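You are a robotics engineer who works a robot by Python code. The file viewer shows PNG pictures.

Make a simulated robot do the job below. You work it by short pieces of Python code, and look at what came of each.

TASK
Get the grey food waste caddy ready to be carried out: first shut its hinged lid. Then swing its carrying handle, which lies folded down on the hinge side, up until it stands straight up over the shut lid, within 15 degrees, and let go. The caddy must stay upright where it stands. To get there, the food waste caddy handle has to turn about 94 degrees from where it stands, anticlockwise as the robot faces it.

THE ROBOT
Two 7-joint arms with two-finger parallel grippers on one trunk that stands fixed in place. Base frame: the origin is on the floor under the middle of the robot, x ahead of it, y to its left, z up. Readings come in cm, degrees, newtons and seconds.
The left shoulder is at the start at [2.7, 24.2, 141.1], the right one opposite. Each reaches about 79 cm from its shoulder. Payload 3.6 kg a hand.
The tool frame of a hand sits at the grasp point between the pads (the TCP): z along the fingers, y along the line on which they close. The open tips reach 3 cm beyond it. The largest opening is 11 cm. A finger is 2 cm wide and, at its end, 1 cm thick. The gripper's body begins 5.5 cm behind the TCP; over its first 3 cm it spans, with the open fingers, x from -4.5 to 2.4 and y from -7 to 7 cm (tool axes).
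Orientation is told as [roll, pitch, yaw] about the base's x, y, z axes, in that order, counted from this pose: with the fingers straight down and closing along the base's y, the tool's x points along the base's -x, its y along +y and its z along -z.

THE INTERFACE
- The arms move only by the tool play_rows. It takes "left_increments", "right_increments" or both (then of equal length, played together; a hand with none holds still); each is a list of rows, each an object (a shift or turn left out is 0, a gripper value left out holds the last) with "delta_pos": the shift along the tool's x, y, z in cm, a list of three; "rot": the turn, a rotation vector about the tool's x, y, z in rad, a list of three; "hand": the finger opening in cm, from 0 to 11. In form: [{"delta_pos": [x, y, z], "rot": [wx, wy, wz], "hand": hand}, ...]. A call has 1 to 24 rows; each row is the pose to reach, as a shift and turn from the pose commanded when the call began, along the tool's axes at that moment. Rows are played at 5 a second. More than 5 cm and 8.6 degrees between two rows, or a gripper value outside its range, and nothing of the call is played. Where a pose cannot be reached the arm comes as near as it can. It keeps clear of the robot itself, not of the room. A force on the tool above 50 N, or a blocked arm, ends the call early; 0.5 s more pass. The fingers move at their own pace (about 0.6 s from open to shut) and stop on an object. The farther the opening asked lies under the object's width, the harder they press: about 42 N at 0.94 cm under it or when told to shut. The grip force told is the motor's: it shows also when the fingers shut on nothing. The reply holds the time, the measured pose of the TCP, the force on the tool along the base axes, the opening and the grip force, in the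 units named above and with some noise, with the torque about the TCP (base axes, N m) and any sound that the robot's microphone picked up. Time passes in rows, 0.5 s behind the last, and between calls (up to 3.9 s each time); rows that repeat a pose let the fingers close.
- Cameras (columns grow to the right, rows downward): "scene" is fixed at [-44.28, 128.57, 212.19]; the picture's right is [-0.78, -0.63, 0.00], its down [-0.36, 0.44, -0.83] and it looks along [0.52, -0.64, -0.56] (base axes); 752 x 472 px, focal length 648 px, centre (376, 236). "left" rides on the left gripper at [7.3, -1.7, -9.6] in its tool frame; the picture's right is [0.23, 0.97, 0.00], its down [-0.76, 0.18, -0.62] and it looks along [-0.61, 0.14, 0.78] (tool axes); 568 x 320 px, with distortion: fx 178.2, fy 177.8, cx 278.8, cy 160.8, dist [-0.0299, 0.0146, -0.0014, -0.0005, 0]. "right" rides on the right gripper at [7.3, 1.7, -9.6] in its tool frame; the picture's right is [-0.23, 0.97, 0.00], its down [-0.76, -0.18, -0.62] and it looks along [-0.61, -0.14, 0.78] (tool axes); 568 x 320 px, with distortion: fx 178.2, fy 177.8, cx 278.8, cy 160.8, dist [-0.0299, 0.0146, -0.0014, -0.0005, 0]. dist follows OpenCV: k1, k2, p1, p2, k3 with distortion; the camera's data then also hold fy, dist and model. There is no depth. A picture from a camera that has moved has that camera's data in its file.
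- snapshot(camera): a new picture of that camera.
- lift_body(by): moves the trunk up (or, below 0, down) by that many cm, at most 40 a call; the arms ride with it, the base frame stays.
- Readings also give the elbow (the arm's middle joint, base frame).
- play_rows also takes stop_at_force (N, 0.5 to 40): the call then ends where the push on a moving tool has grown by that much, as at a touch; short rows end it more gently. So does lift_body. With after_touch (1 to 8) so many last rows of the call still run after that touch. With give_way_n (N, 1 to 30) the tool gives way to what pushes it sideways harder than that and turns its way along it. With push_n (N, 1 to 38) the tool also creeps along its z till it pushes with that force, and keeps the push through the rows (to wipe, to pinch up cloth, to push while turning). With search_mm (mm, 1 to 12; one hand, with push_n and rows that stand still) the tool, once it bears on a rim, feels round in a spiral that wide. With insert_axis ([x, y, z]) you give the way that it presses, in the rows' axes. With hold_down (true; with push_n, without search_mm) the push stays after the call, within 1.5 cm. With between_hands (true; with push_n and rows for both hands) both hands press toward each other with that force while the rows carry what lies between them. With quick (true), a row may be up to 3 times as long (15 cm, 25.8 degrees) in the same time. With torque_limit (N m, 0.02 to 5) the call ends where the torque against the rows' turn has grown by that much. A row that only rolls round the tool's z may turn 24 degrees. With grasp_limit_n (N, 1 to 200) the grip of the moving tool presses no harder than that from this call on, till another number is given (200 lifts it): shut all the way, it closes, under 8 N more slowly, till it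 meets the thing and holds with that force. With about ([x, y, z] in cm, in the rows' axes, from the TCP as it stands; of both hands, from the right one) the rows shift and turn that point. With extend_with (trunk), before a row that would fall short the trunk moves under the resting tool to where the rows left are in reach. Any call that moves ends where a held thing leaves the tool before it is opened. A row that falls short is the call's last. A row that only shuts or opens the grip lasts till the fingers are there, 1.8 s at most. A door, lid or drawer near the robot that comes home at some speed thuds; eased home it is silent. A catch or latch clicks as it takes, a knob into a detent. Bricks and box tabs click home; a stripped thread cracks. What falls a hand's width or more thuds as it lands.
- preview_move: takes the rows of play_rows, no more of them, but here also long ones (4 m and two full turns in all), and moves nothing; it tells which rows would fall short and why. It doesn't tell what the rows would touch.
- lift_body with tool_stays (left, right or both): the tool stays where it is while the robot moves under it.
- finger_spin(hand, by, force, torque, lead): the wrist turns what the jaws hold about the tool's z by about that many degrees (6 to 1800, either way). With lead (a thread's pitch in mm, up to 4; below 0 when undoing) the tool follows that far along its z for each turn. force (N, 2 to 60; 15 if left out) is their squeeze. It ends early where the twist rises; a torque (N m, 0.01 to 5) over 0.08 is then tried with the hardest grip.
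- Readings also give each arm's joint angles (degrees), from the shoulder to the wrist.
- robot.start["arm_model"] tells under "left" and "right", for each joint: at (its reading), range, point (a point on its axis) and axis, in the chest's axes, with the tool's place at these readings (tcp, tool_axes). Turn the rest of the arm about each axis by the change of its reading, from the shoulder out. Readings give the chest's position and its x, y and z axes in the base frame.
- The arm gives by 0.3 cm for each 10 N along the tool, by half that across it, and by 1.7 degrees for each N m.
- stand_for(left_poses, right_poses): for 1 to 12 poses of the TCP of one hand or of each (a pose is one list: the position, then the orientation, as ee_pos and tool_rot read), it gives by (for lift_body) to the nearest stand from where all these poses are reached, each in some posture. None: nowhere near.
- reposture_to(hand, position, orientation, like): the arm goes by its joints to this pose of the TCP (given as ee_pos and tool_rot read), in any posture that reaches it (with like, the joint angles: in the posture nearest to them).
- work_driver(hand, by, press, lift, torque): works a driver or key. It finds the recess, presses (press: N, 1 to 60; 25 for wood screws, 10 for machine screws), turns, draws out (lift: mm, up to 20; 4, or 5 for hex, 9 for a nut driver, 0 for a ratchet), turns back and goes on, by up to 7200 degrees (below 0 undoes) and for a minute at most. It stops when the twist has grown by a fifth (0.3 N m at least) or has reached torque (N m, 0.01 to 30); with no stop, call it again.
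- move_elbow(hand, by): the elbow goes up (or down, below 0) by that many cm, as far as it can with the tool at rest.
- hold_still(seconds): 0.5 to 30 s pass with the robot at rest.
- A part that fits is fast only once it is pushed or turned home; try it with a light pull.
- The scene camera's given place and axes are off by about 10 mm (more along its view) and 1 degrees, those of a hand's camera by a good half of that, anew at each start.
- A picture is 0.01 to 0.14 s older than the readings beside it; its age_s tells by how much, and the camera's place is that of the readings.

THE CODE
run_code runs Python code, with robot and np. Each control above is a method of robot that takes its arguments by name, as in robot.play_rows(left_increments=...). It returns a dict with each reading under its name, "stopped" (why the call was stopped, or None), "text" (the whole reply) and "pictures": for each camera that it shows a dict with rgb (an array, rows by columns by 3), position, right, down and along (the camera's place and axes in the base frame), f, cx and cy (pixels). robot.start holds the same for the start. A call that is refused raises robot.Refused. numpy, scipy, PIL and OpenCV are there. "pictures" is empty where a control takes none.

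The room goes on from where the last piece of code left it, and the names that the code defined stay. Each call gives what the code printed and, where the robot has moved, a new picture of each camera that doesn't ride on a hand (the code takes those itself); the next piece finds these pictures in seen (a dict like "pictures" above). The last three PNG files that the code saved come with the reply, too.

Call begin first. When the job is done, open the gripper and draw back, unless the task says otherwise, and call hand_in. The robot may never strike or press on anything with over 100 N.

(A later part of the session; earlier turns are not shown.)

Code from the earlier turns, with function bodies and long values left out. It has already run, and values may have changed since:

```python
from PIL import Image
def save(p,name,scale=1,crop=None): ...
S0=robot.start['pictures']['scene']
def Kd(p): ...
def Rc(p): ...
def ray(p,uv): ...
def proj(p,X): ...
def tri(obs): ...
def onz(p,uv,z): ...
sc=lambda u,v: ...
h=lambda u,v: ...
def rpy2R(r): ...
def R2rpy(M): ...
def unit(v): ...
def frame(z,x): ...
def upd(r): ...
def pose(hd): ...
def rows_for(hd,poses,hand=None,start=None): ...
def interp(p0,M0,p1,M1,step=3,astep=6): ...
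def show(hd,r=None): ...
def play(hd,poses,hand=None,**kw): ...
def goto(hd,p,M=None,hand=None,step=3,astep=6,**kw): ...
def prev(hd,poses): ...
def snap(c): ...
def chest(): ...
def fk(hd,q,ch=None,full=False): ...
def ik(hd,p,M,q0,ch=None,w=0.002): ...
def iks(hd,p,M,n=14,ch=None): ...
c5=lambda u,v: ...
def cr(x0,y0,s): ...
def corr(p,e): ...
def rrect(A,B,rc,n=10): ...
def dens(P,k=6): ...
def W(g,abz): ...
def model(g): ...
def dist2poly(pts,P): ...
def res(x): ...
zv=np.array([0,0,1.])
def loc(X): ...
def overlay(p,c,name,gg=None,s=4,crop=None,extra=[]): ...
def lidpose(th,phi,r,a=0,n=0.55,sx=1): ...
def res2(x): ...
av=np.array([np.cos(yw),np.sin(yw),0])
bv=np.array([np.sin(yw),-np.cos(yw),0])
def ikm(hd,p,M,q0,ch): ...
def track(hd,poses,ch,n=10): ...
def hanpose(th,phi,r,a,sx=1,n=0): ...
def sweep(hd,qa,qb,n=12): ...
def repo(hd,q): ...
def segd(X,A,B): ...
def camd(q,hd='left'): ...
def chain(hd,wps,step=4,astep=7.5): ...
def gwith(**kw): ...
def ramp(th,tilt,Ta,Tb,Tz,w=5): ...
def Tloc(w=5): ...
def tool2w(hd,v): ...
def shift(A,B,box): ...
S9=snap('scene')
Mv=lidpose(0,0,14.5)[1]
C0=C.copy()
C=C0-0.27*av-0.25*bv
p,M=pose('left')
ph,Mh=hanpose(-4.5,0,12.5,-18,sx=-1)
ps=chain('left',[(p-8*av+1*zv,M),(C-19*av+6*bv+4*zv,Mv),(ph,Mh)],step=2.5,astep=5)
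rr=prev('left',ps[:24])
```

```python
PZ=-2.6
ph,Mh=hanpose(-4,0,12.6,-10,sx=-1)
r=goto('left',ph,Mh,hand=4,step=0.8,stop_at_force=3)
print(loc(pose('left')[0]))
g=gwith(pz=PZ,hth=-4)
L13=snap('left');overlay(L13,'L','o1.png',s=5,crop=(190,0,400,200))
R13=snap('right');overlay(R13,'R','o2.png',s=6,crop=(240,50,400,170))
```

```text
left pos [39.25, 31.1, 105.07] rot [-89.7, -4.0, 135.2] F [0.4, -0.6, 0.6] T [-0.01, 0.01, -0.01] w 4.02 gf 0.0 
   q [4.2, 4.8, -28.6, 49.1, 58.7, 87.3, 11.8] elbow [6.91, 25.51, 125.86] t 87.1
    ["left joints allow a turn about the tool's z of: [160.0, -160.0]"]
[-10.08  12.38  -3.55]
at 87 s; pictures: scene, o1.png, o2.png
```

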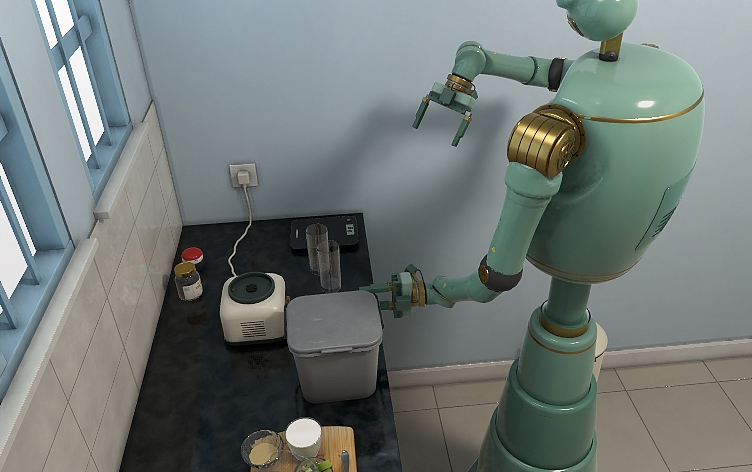

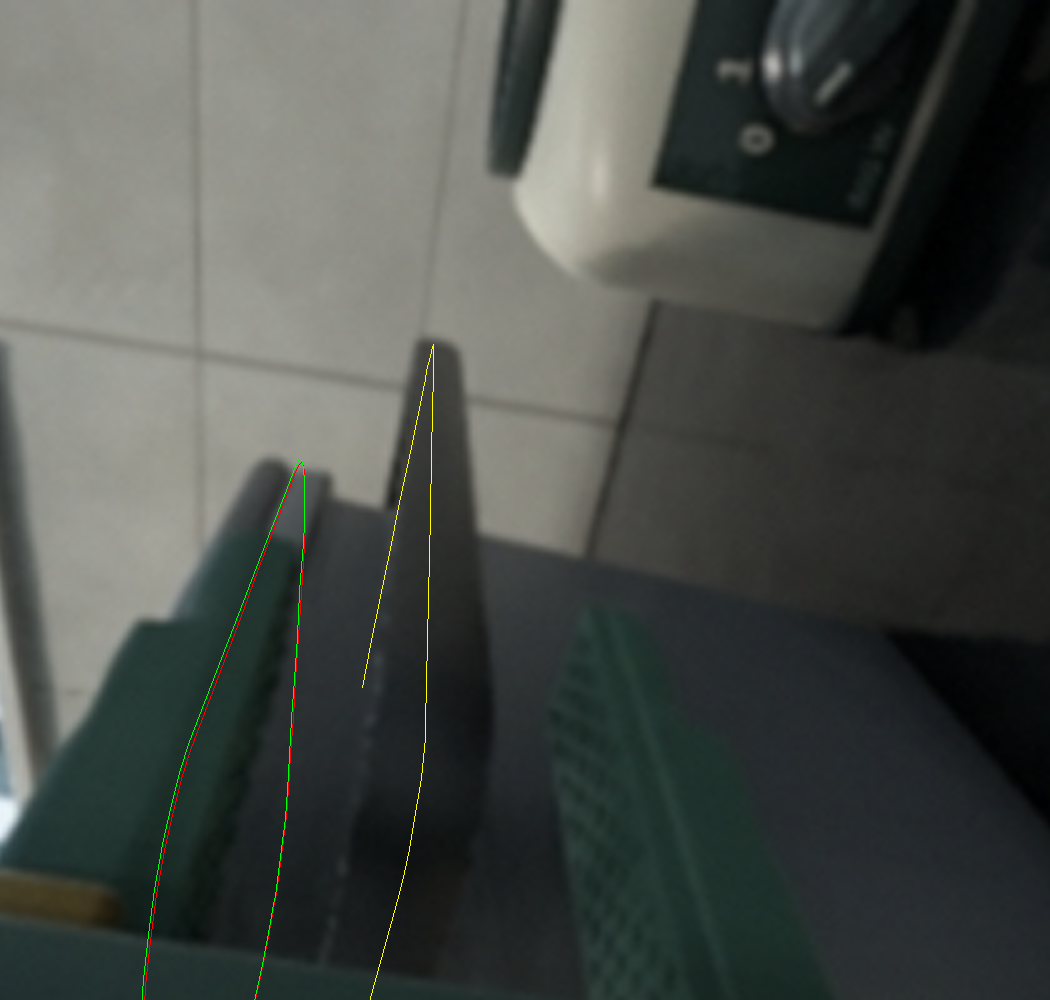

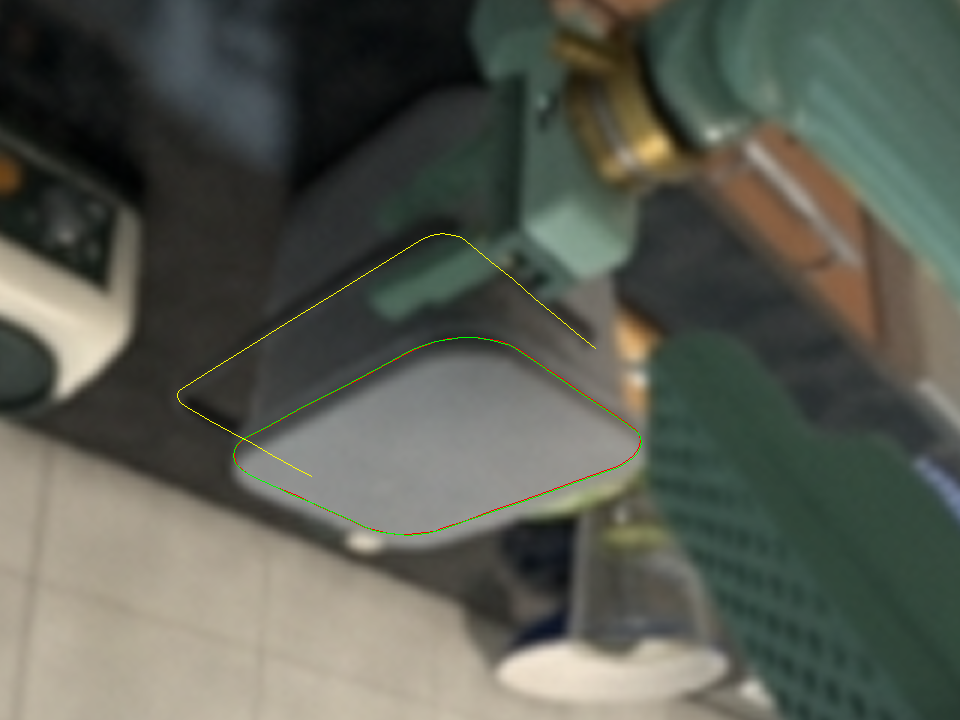

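```python
play('left',[hanpose(-4,0,12.7,-10,sx=-1)]*3,hand=2.2)
r=play('left',[hanpose(t,0,12.7,-10,sx=-1) for t in np.linspace(-2,35,14)],hand=2.2,stop_at_force=5)
print(loc(pose('left')[0]))
def look(th):
    global Lk,Rk,Sk
    Lk=snap('left');overlay(Lk,'L','o1.png',gwith(hth=th),s=4,crop=(190,0,400,200))
    Rk=snap('right');overlay(Rk,'R','o2.png',gwith(hth=th),s=5,crop=(240,50,400,200))
    Sk=snap('scene');overlay(Sk,'S','o3.png',gwith(hth=th),s=5,crop=(260,230,450,410))
    print(shift(S0,Sk,(292,378,322,410)),shift(S0,Sk,(355,378,382,408)),'tab',shift(S9,Sk,(316,342,358,358)))
look(37)
```

```text
left pos [39.49, 30.95, 105.17] rot [-90.3, -4.0, 135.3] F [-1.0, 0.2, 0.1] T [0.01, 0.02, -0.02] w 2.21 gf 0.0 
   q [4.9, 4.4, -28.8, 47.9, 58.1, 87.8, 12.2] elbow [7.34, 25.14, 125.78] t 87.8
    ["left joints allow a turn about the tool's z of: [160.0, -160.0]"]
left pos [37.93, 32.68, 113.31] rot [-89.5, 35.0, 135.1] F [-0.1, 0.0, -1.3] T [0.03, 0.0, 0.01] w 2.21 gf 0.4 
   q [-6.7, 15.0, -28.9, 83.1, 69.0, 87.0, 30.4] elbow [0.74, 31.0, 125.96] t 91.8
    ["left joints allow a turn about the tool's z of: [170.0, -150.0]"]
[-9.89 10.33  4.69]
[1.2  0.57] [1.5  0.47] tab [-0.02  0.06]
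at 92 s; pictures: scene, o1.png, o2.png, o3.png
```

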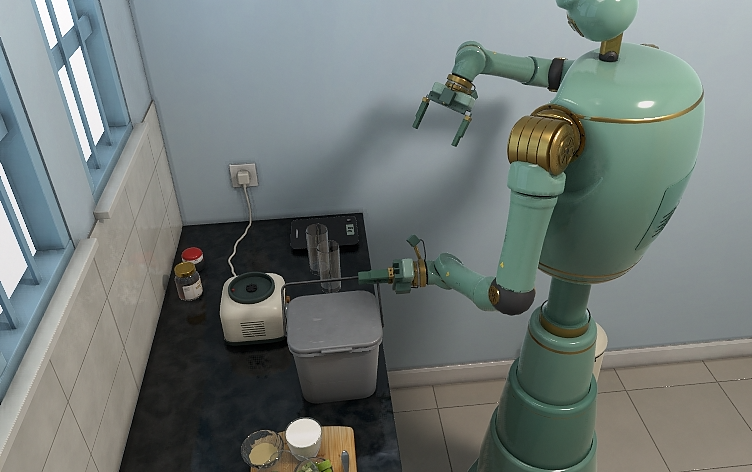

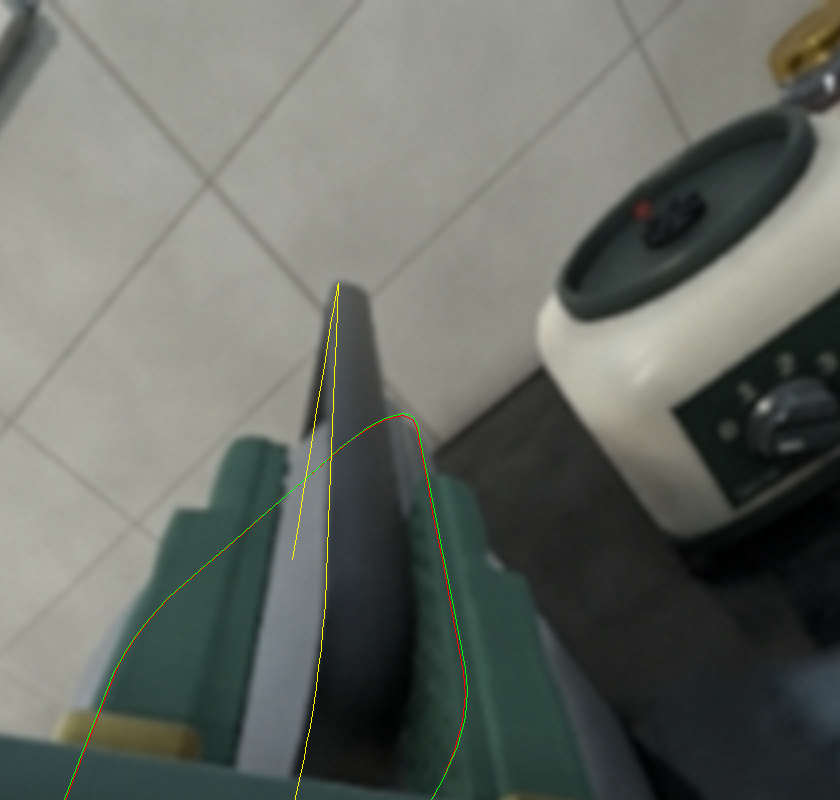

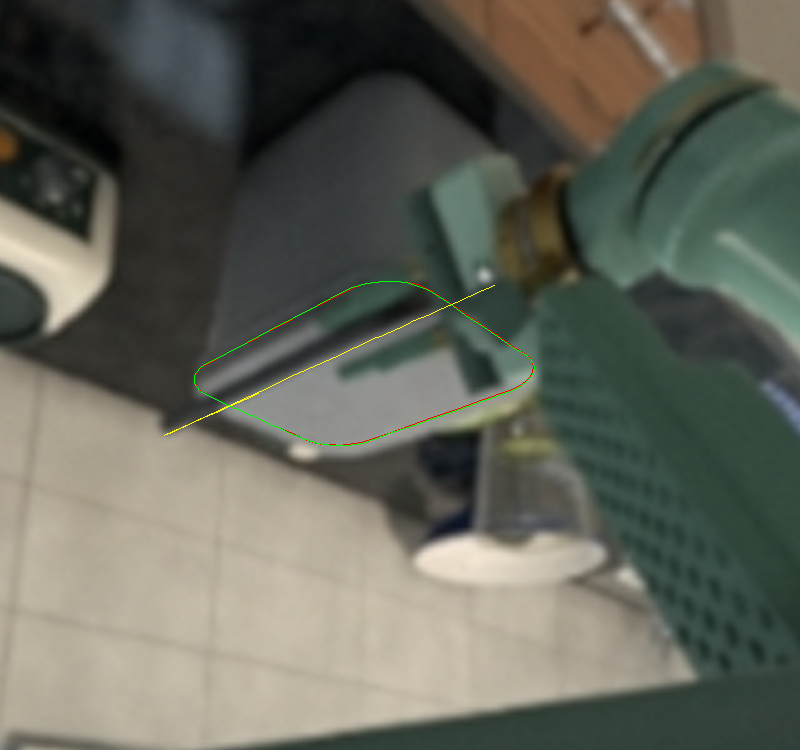

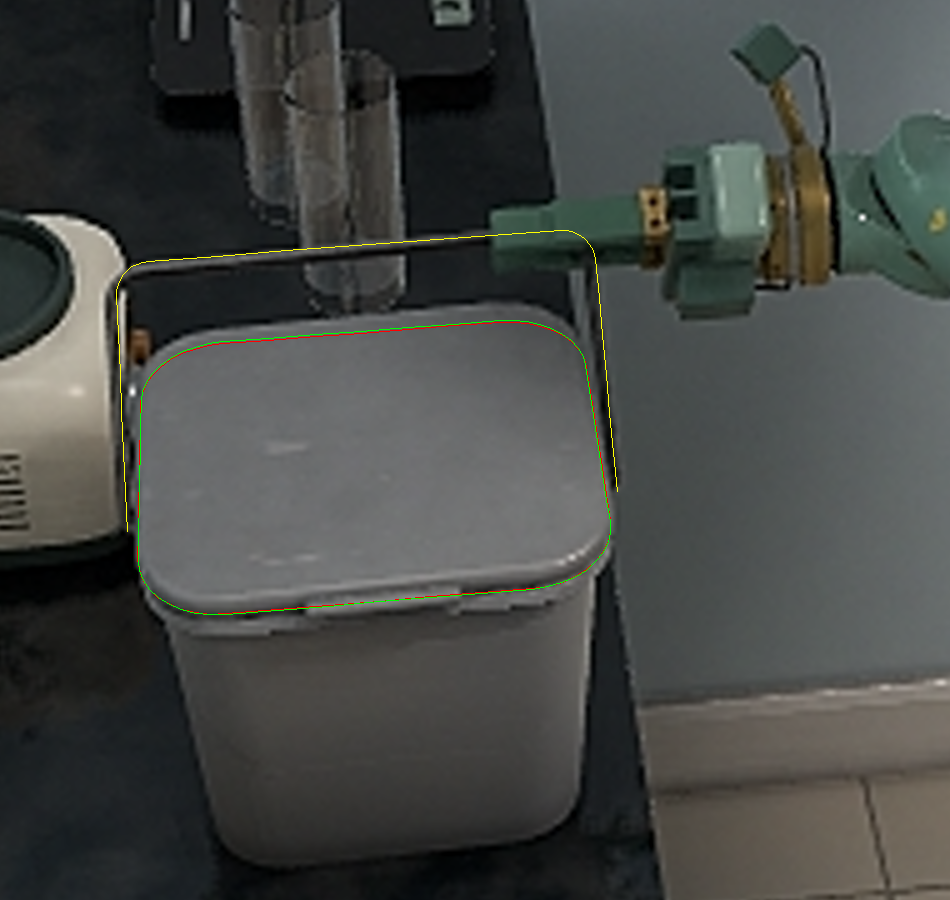

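```python
r=play('left',[hanpose(t,0,12.7,-10,sx=-1) for t in np.linspace(37.5,68,13)],hand=2.2,stop_at_force=4)
print(loc(pose('left')[0]))
look(66.5)
```

```text
left pos [33.82, 36.4, 117.94] rot [-89.9, 68.4, 135.1] F [0.0, 0.3, -0.5] T [0.0, -0.01, 0.04] w 2.21 gf 0.2 
   q [-15.7, 25.0, -27.5, 100.8, 73.4, 90.8, 56.8] elbow [-3.5, 36.35, 128.08] t 95.1
    ["left joints allow a turn about the tool's z of: [240.0, -120.0]"]
[-10.16   4.79   9.32]
[1.23 0.6 ] [1.16 0.44] tab [0.01 0.07]
at 95 s; pictures: scene, o1.png, o2.png, o3.png
```

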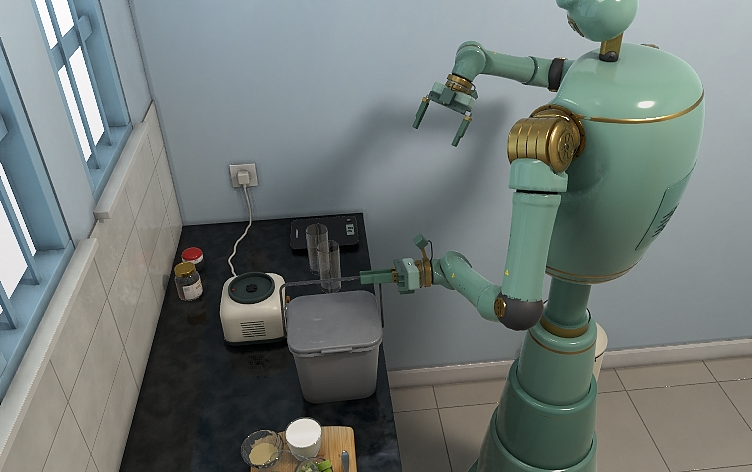

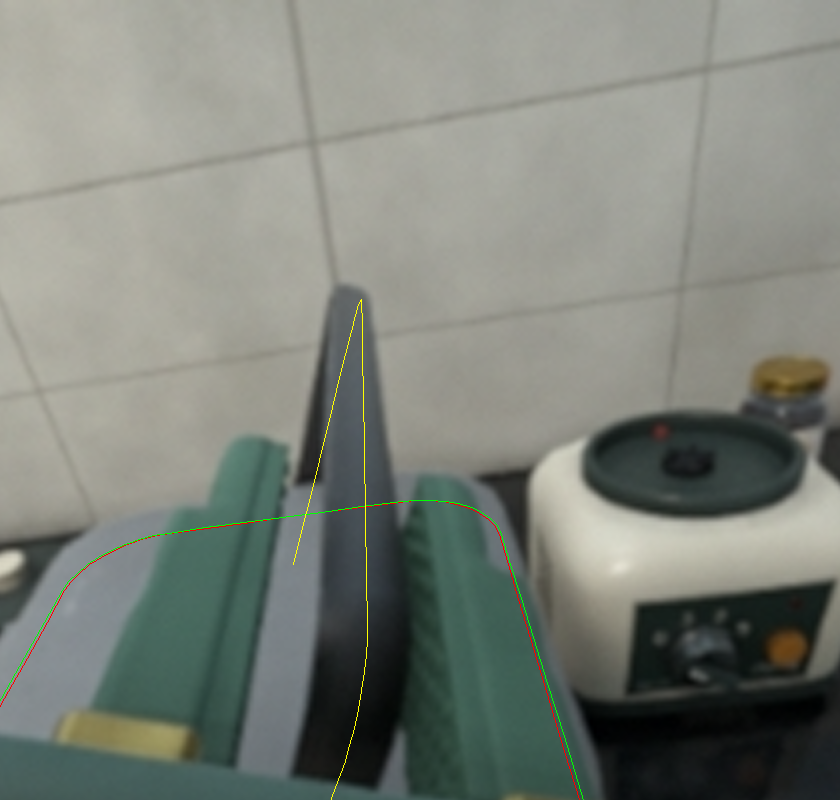

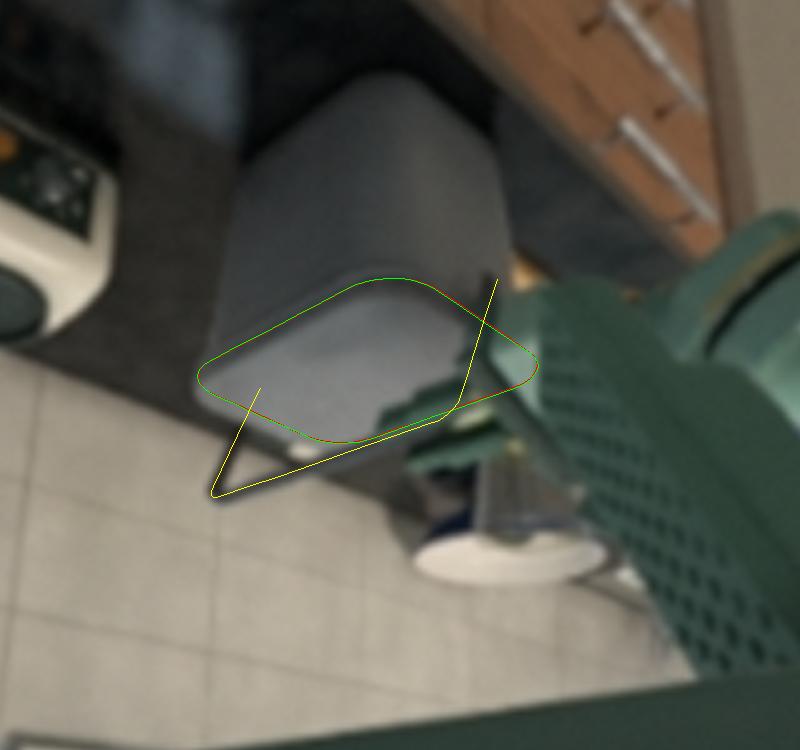

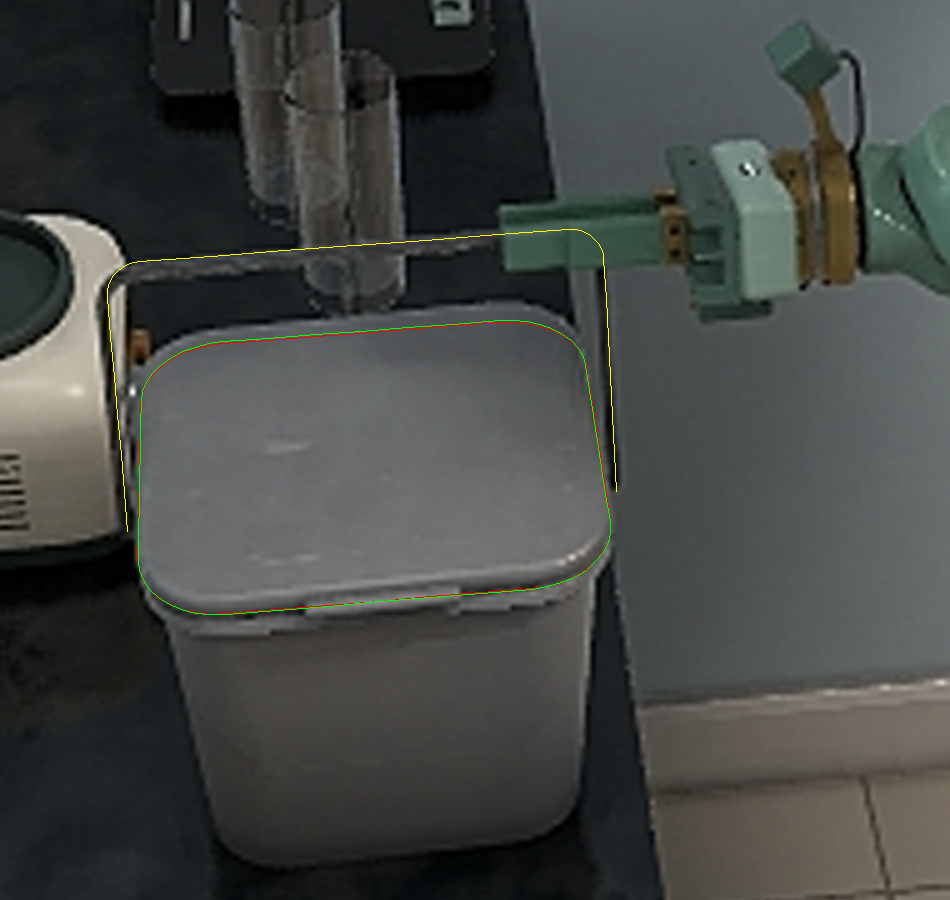

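```python
r=play('left',[hanpose(t,0,12.7,-10,sx=-1) for t in np.r_[np.linspace(70,91,15),91,91]],hand=2.2,stop_at_force=3)
print(loc(pose('left')[0]))
look(90)
```

```text
left pos [30.39, 40.3, 118.62] rot [100.4, 89.5, -34.2] F [-0.8, -0.4, -0.3] T [0.0, 0.0, 0.02] w 2.21 gf 0.0 
   q [-22.0, 33.2, -26.6, 105.9, 75.2, 94.1, 82.1] elbow [-5.53, 39.99, 130.93] t 98.6
    ["left joints allow a turn about the tool's z of: [270.0, -90.0]"]
[-9.81 -0.39 10.  ]
[1.23 0.61] [1.1  0.42] tab [-0.01  0.09]
at 99 s; pictures: scene, o1.png, o2.png, o3.png
```

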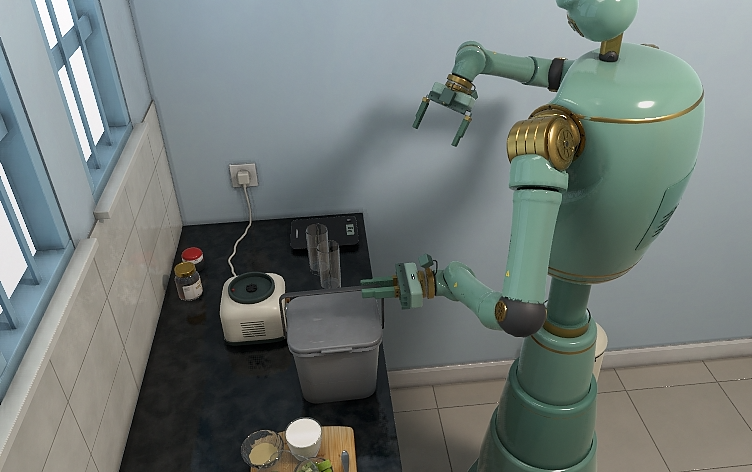

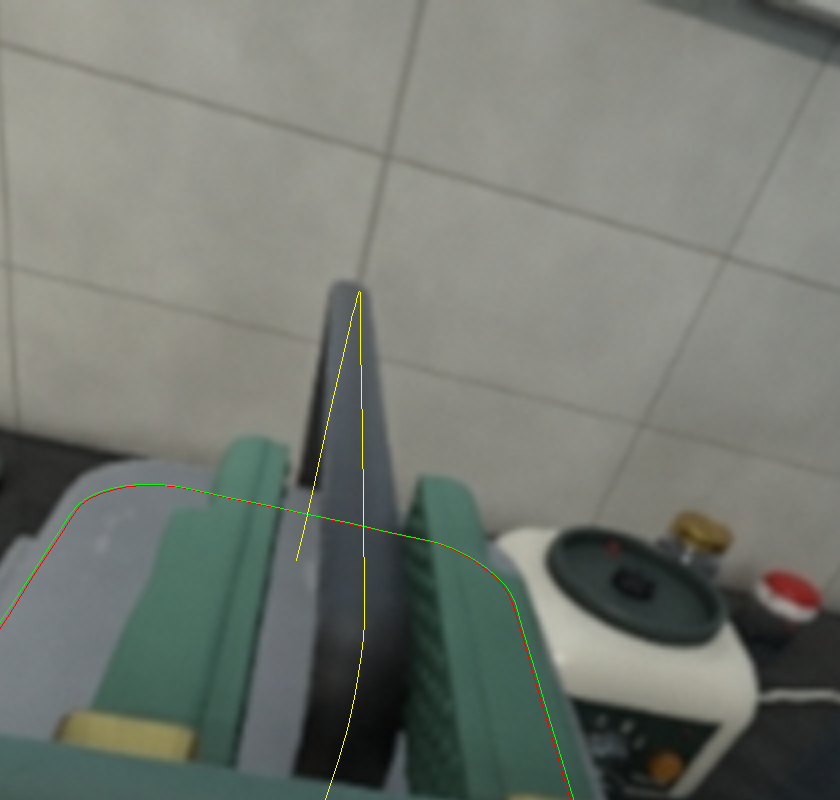

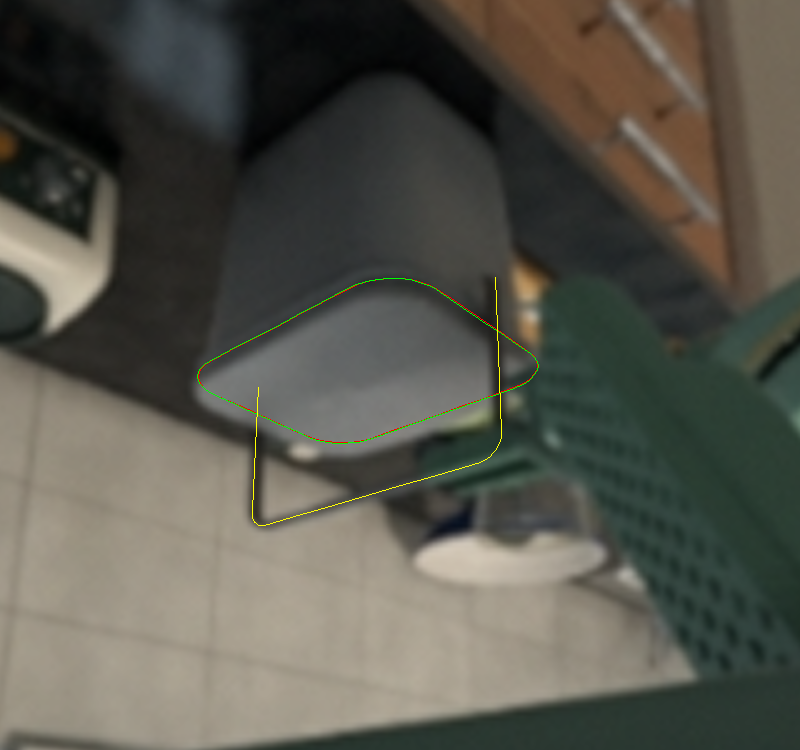

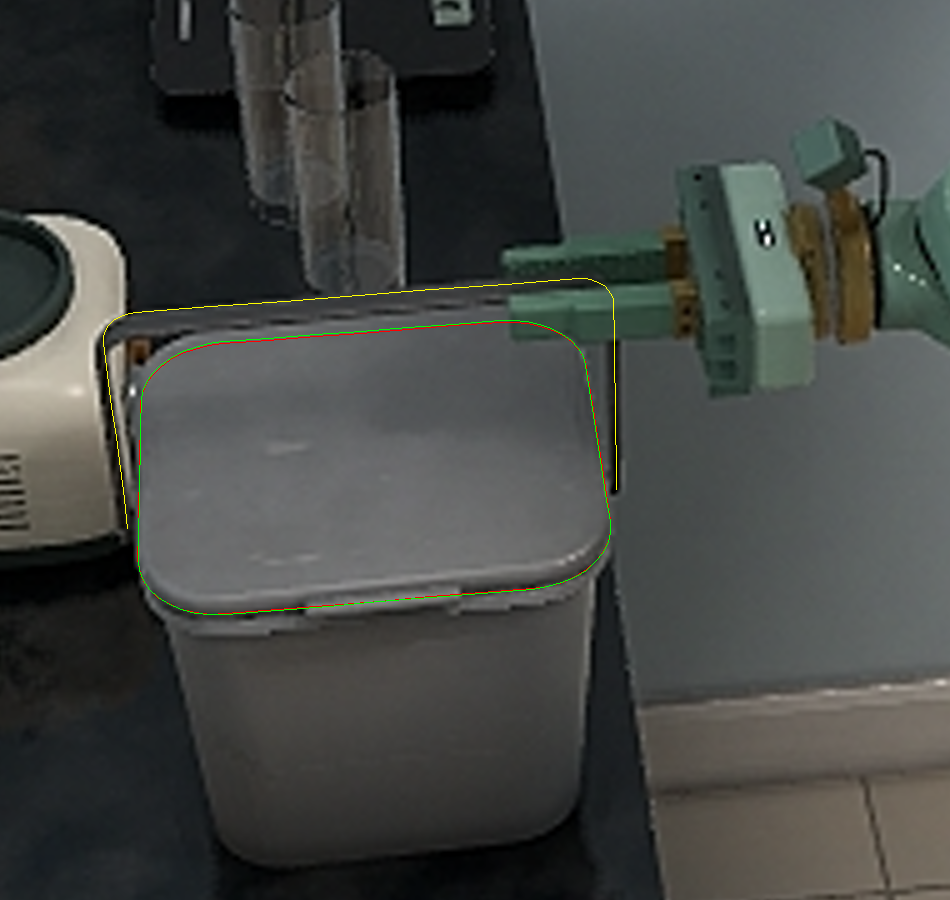

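```python
p,M=pose('left')
r=upd(robot.play_rows(left_increments=[{'hand':w} for w in(2.8,3.4,4.2,5,6,6)]));show('left',r)
r=upd(robot.hold_still(seconds=3));show('left',r)
look(90)
prev('left',[(p-k*av,M) for k in(3,6,9,12)])
```

```text
left pos [30.4, 40.12, 118.63] rot [95.6, 89.4, -39.0] F [-1.4, -0.3, -0.3] T [0.02, -0.01, -0.02] w 6.0 gf 0.2 
   q [-22.0, 33.0, -26.6, 105.9, 75.1, 94.1, 81.8] elbow [-5.21, 40.18, 130.79] t 100.3
    ["left joints allow a turn about the tool's z of: [270.0, -90.0]"]
left pos [30.39, 40.11, 118.62] rot [95.6, 89.4, -39.0] F [1.3, 0.1, 1.0] T [-0.01, 0.0, -0.04] w 6.0 gf 0.1 
   q [-22.0, 33.0, -26.6, 105.9, 75.1, 94.1, 81.8] elbow [-5.21, 40.18, 130.79] t 103.3
[1.2  0.62] [1.07 0.43] tab [0.   0.09]
every row is in reach
at 103 s; pictures: scene, o1.png, o2.png, o3.png
```

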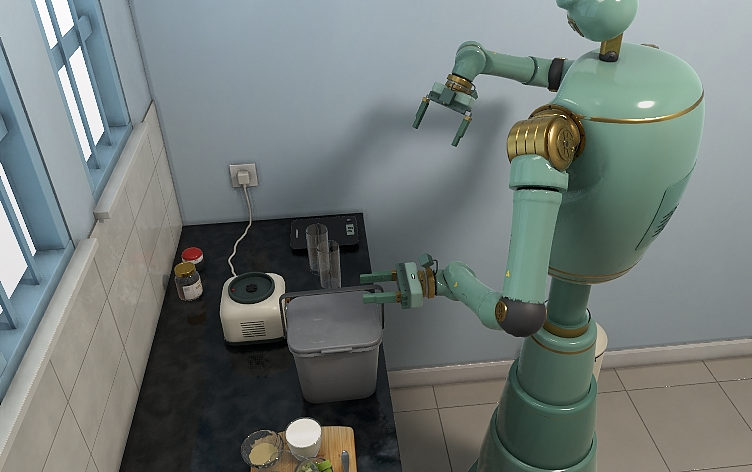

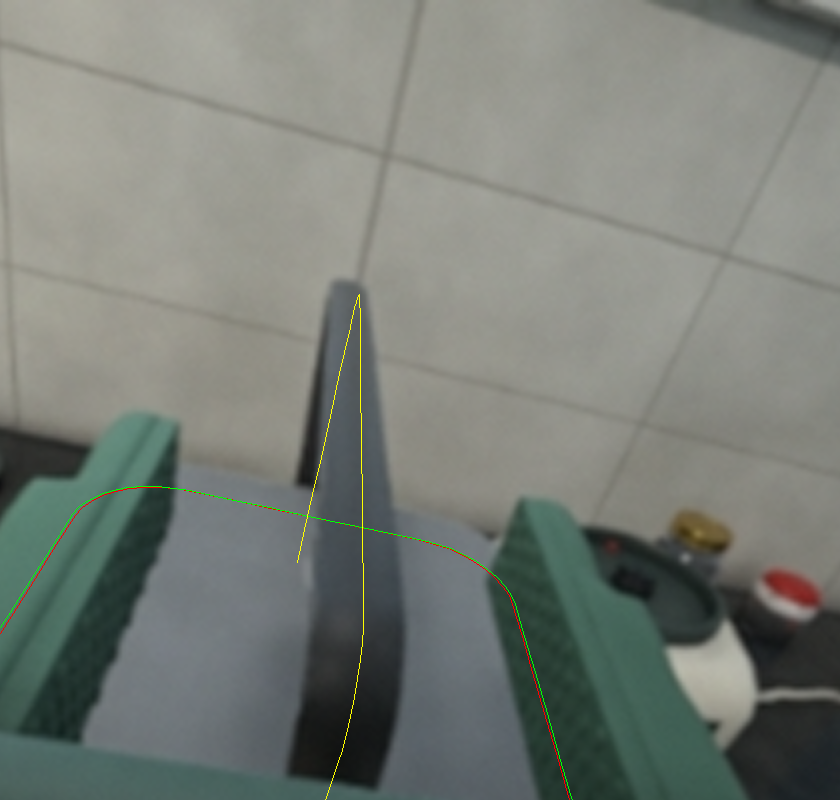

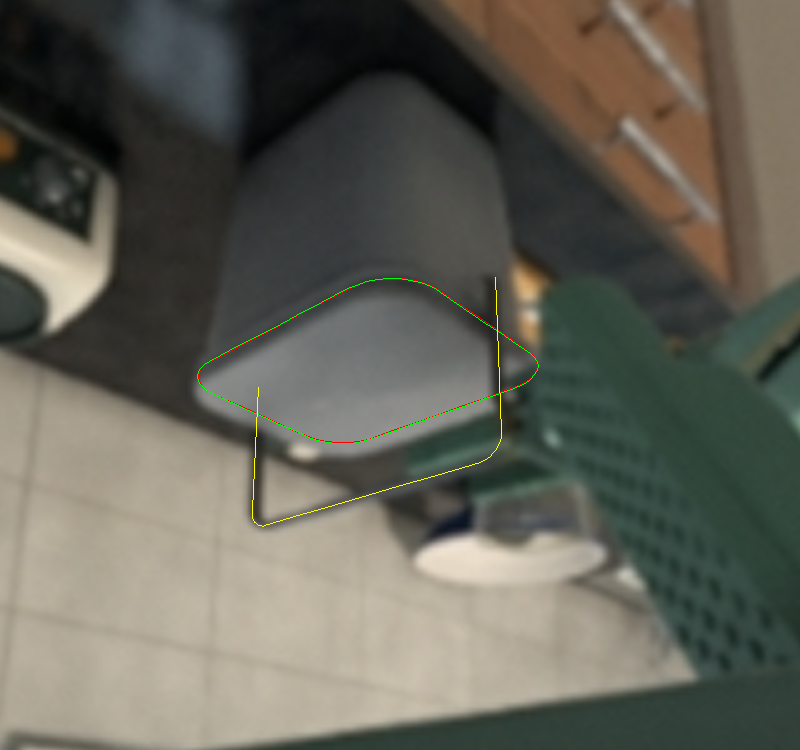

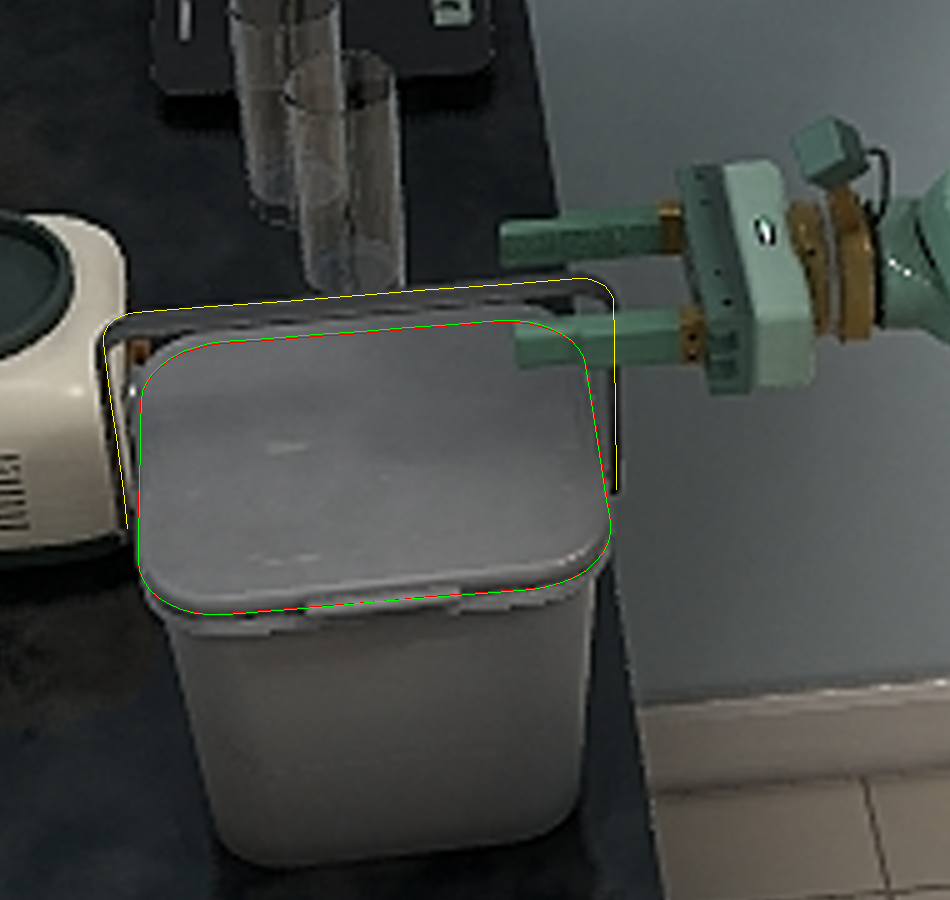

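```python
p,M=pose('left')
play('left',[(p-k*av,M) for k in np.arange(1.5,12.1,1.5)],hand=8)
p,M=pose('left')
ps=interp(p,M,p-4*av-6*zv,M,2)
if 'every row' in prev('left',ps)['text']: play('left',ps+[ps[-1]]*2,hand=11)
r=upd(robot.hold_still(seconds=5));show('left',r);print(loc(pose('left')[0]))
Lk=snap('left');overlay(Lk,'L','o1.png',gwith(hth=90),s=5,crop=(190,20,400,200));save(Lk,'o2.png',5,(190,20,400,200))
Sk=snap('scene')
d=np.abs(np.asarray(Sk['rgb']).astype(float)-np.asarray(S0['rgb']).astype(float)).mean(2)
Image.fromarray(np.clip(d*4,0,255).astype(np.uint8)).save('o3.png')
print(shift(S0,Sk,(292,378,322,410)),shift(S0,Sk,(355,378,382,408)),'tab',shift(S9,Sk,(316,342,358,358)))
```

```text
left pos [21.92, 31.66, 118.72] rot [90.0, 89.4, -44.7] F [0.2, -0.3, 0.3] T [0.0, -0.01, 0.02] w 7.98 gf 0.0 
   q [-33.1, 22.6, -32.0, 110.8, 55.4, 101.7, 77.7] elbow [-12.16, 34.8, 130.75] t 105.3
    ["left joints allow a turn about the tool's z of: [170.0, -130.0]"]
every row is in reach
left pos [19.18, 28.91, 112.66] rot [91.4, 89.3, -43.2] F [-0.6, -0.2, 1.3] T [0.03, 0.01, -0.04] w 11.0 gf 0.1 
   q [-31.0, 16.5, -36.0, 94.7, 47.9, 106.5, 86.3] elbow [-11.3, 31.4, 129.41] t 106.6
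    ["left joints allow a turn about the tool's z of: [140.0, -120.0]"]
left pos [19.17, 28.89, 112.68] rot [88.7, 89.4, -45.8] F [-0.3, -0.3, 0.3] T [-0.01, 0.01, -0.02] w 11.0 gf 0.1 
   q [-31.0, 16.6, -36.0, 94.7, 47.9, 106.5, 86.3] elbow [-11.3, 31.4, 129.41] t 111.6
[-25.82  -0.29   4.06]
[1.22 0.58] [1.46 0.51] tab [0.01 0.09]
at 112 s; pictures: scene, o1.png, o2.png, o3.png
```

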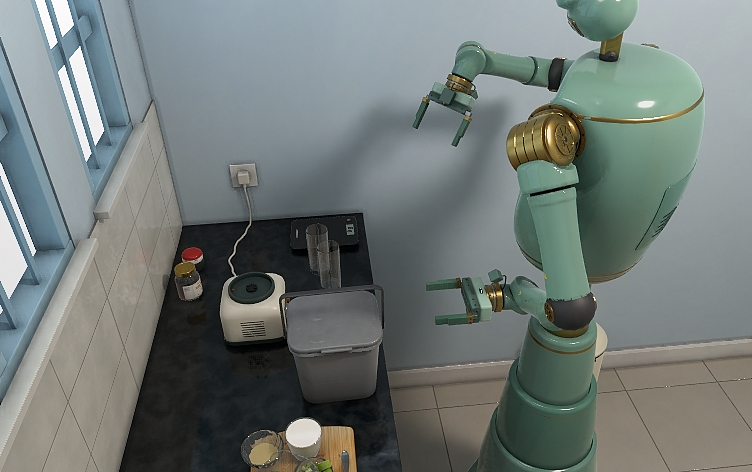

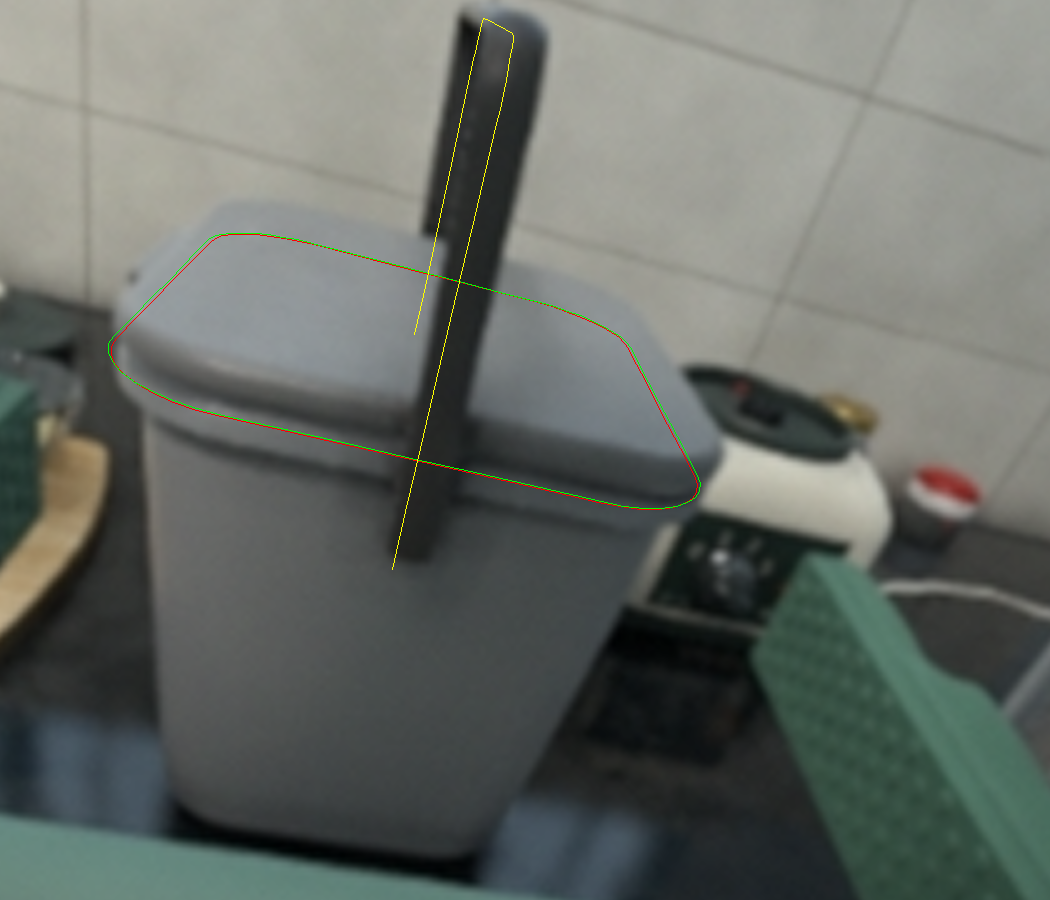

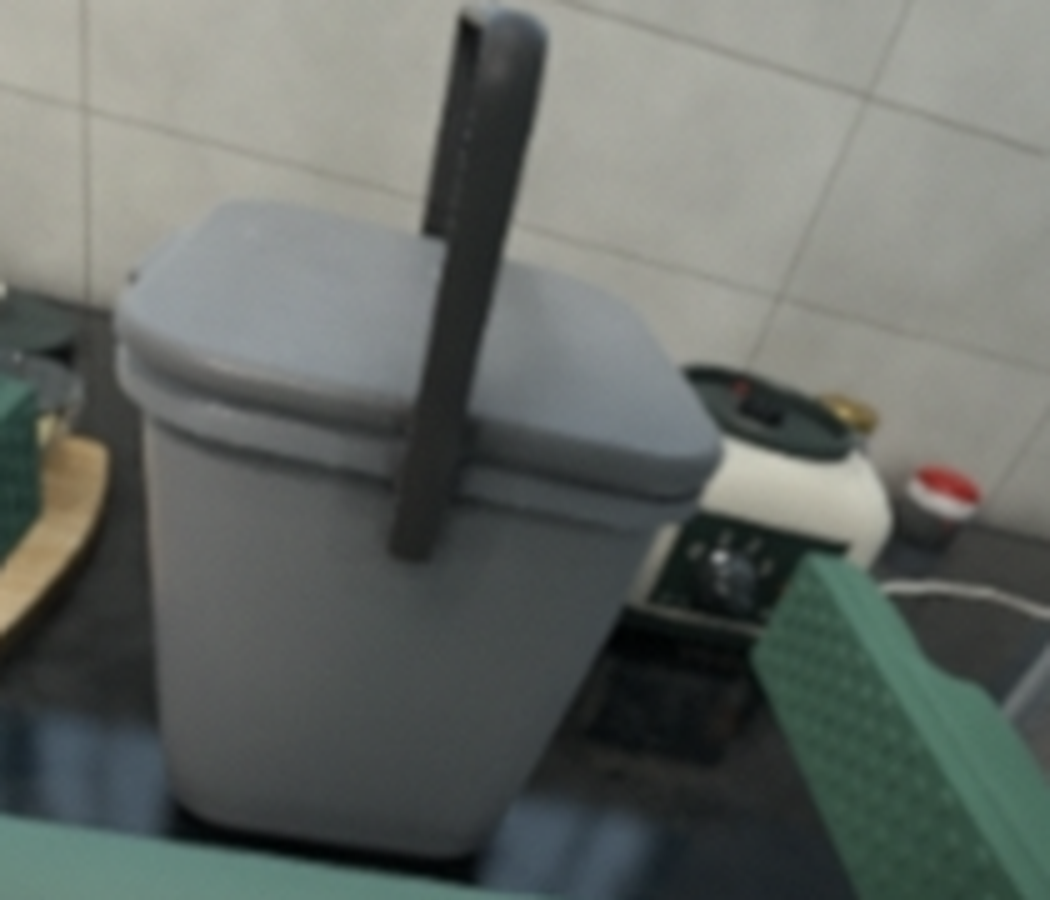

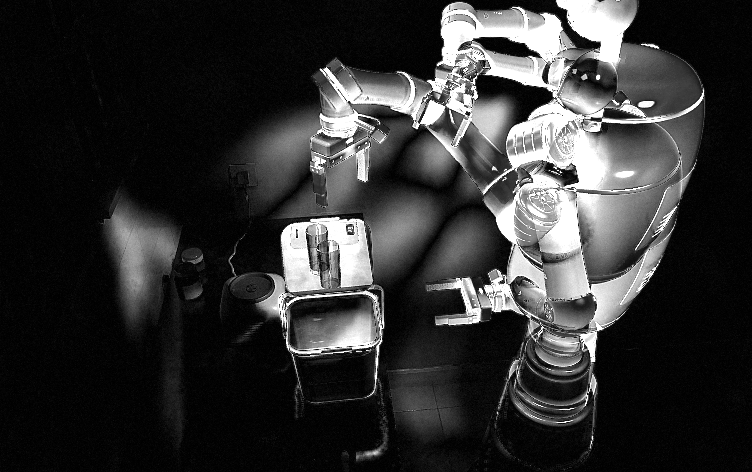

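Request:
hand_in()

```text
Handed in.
```

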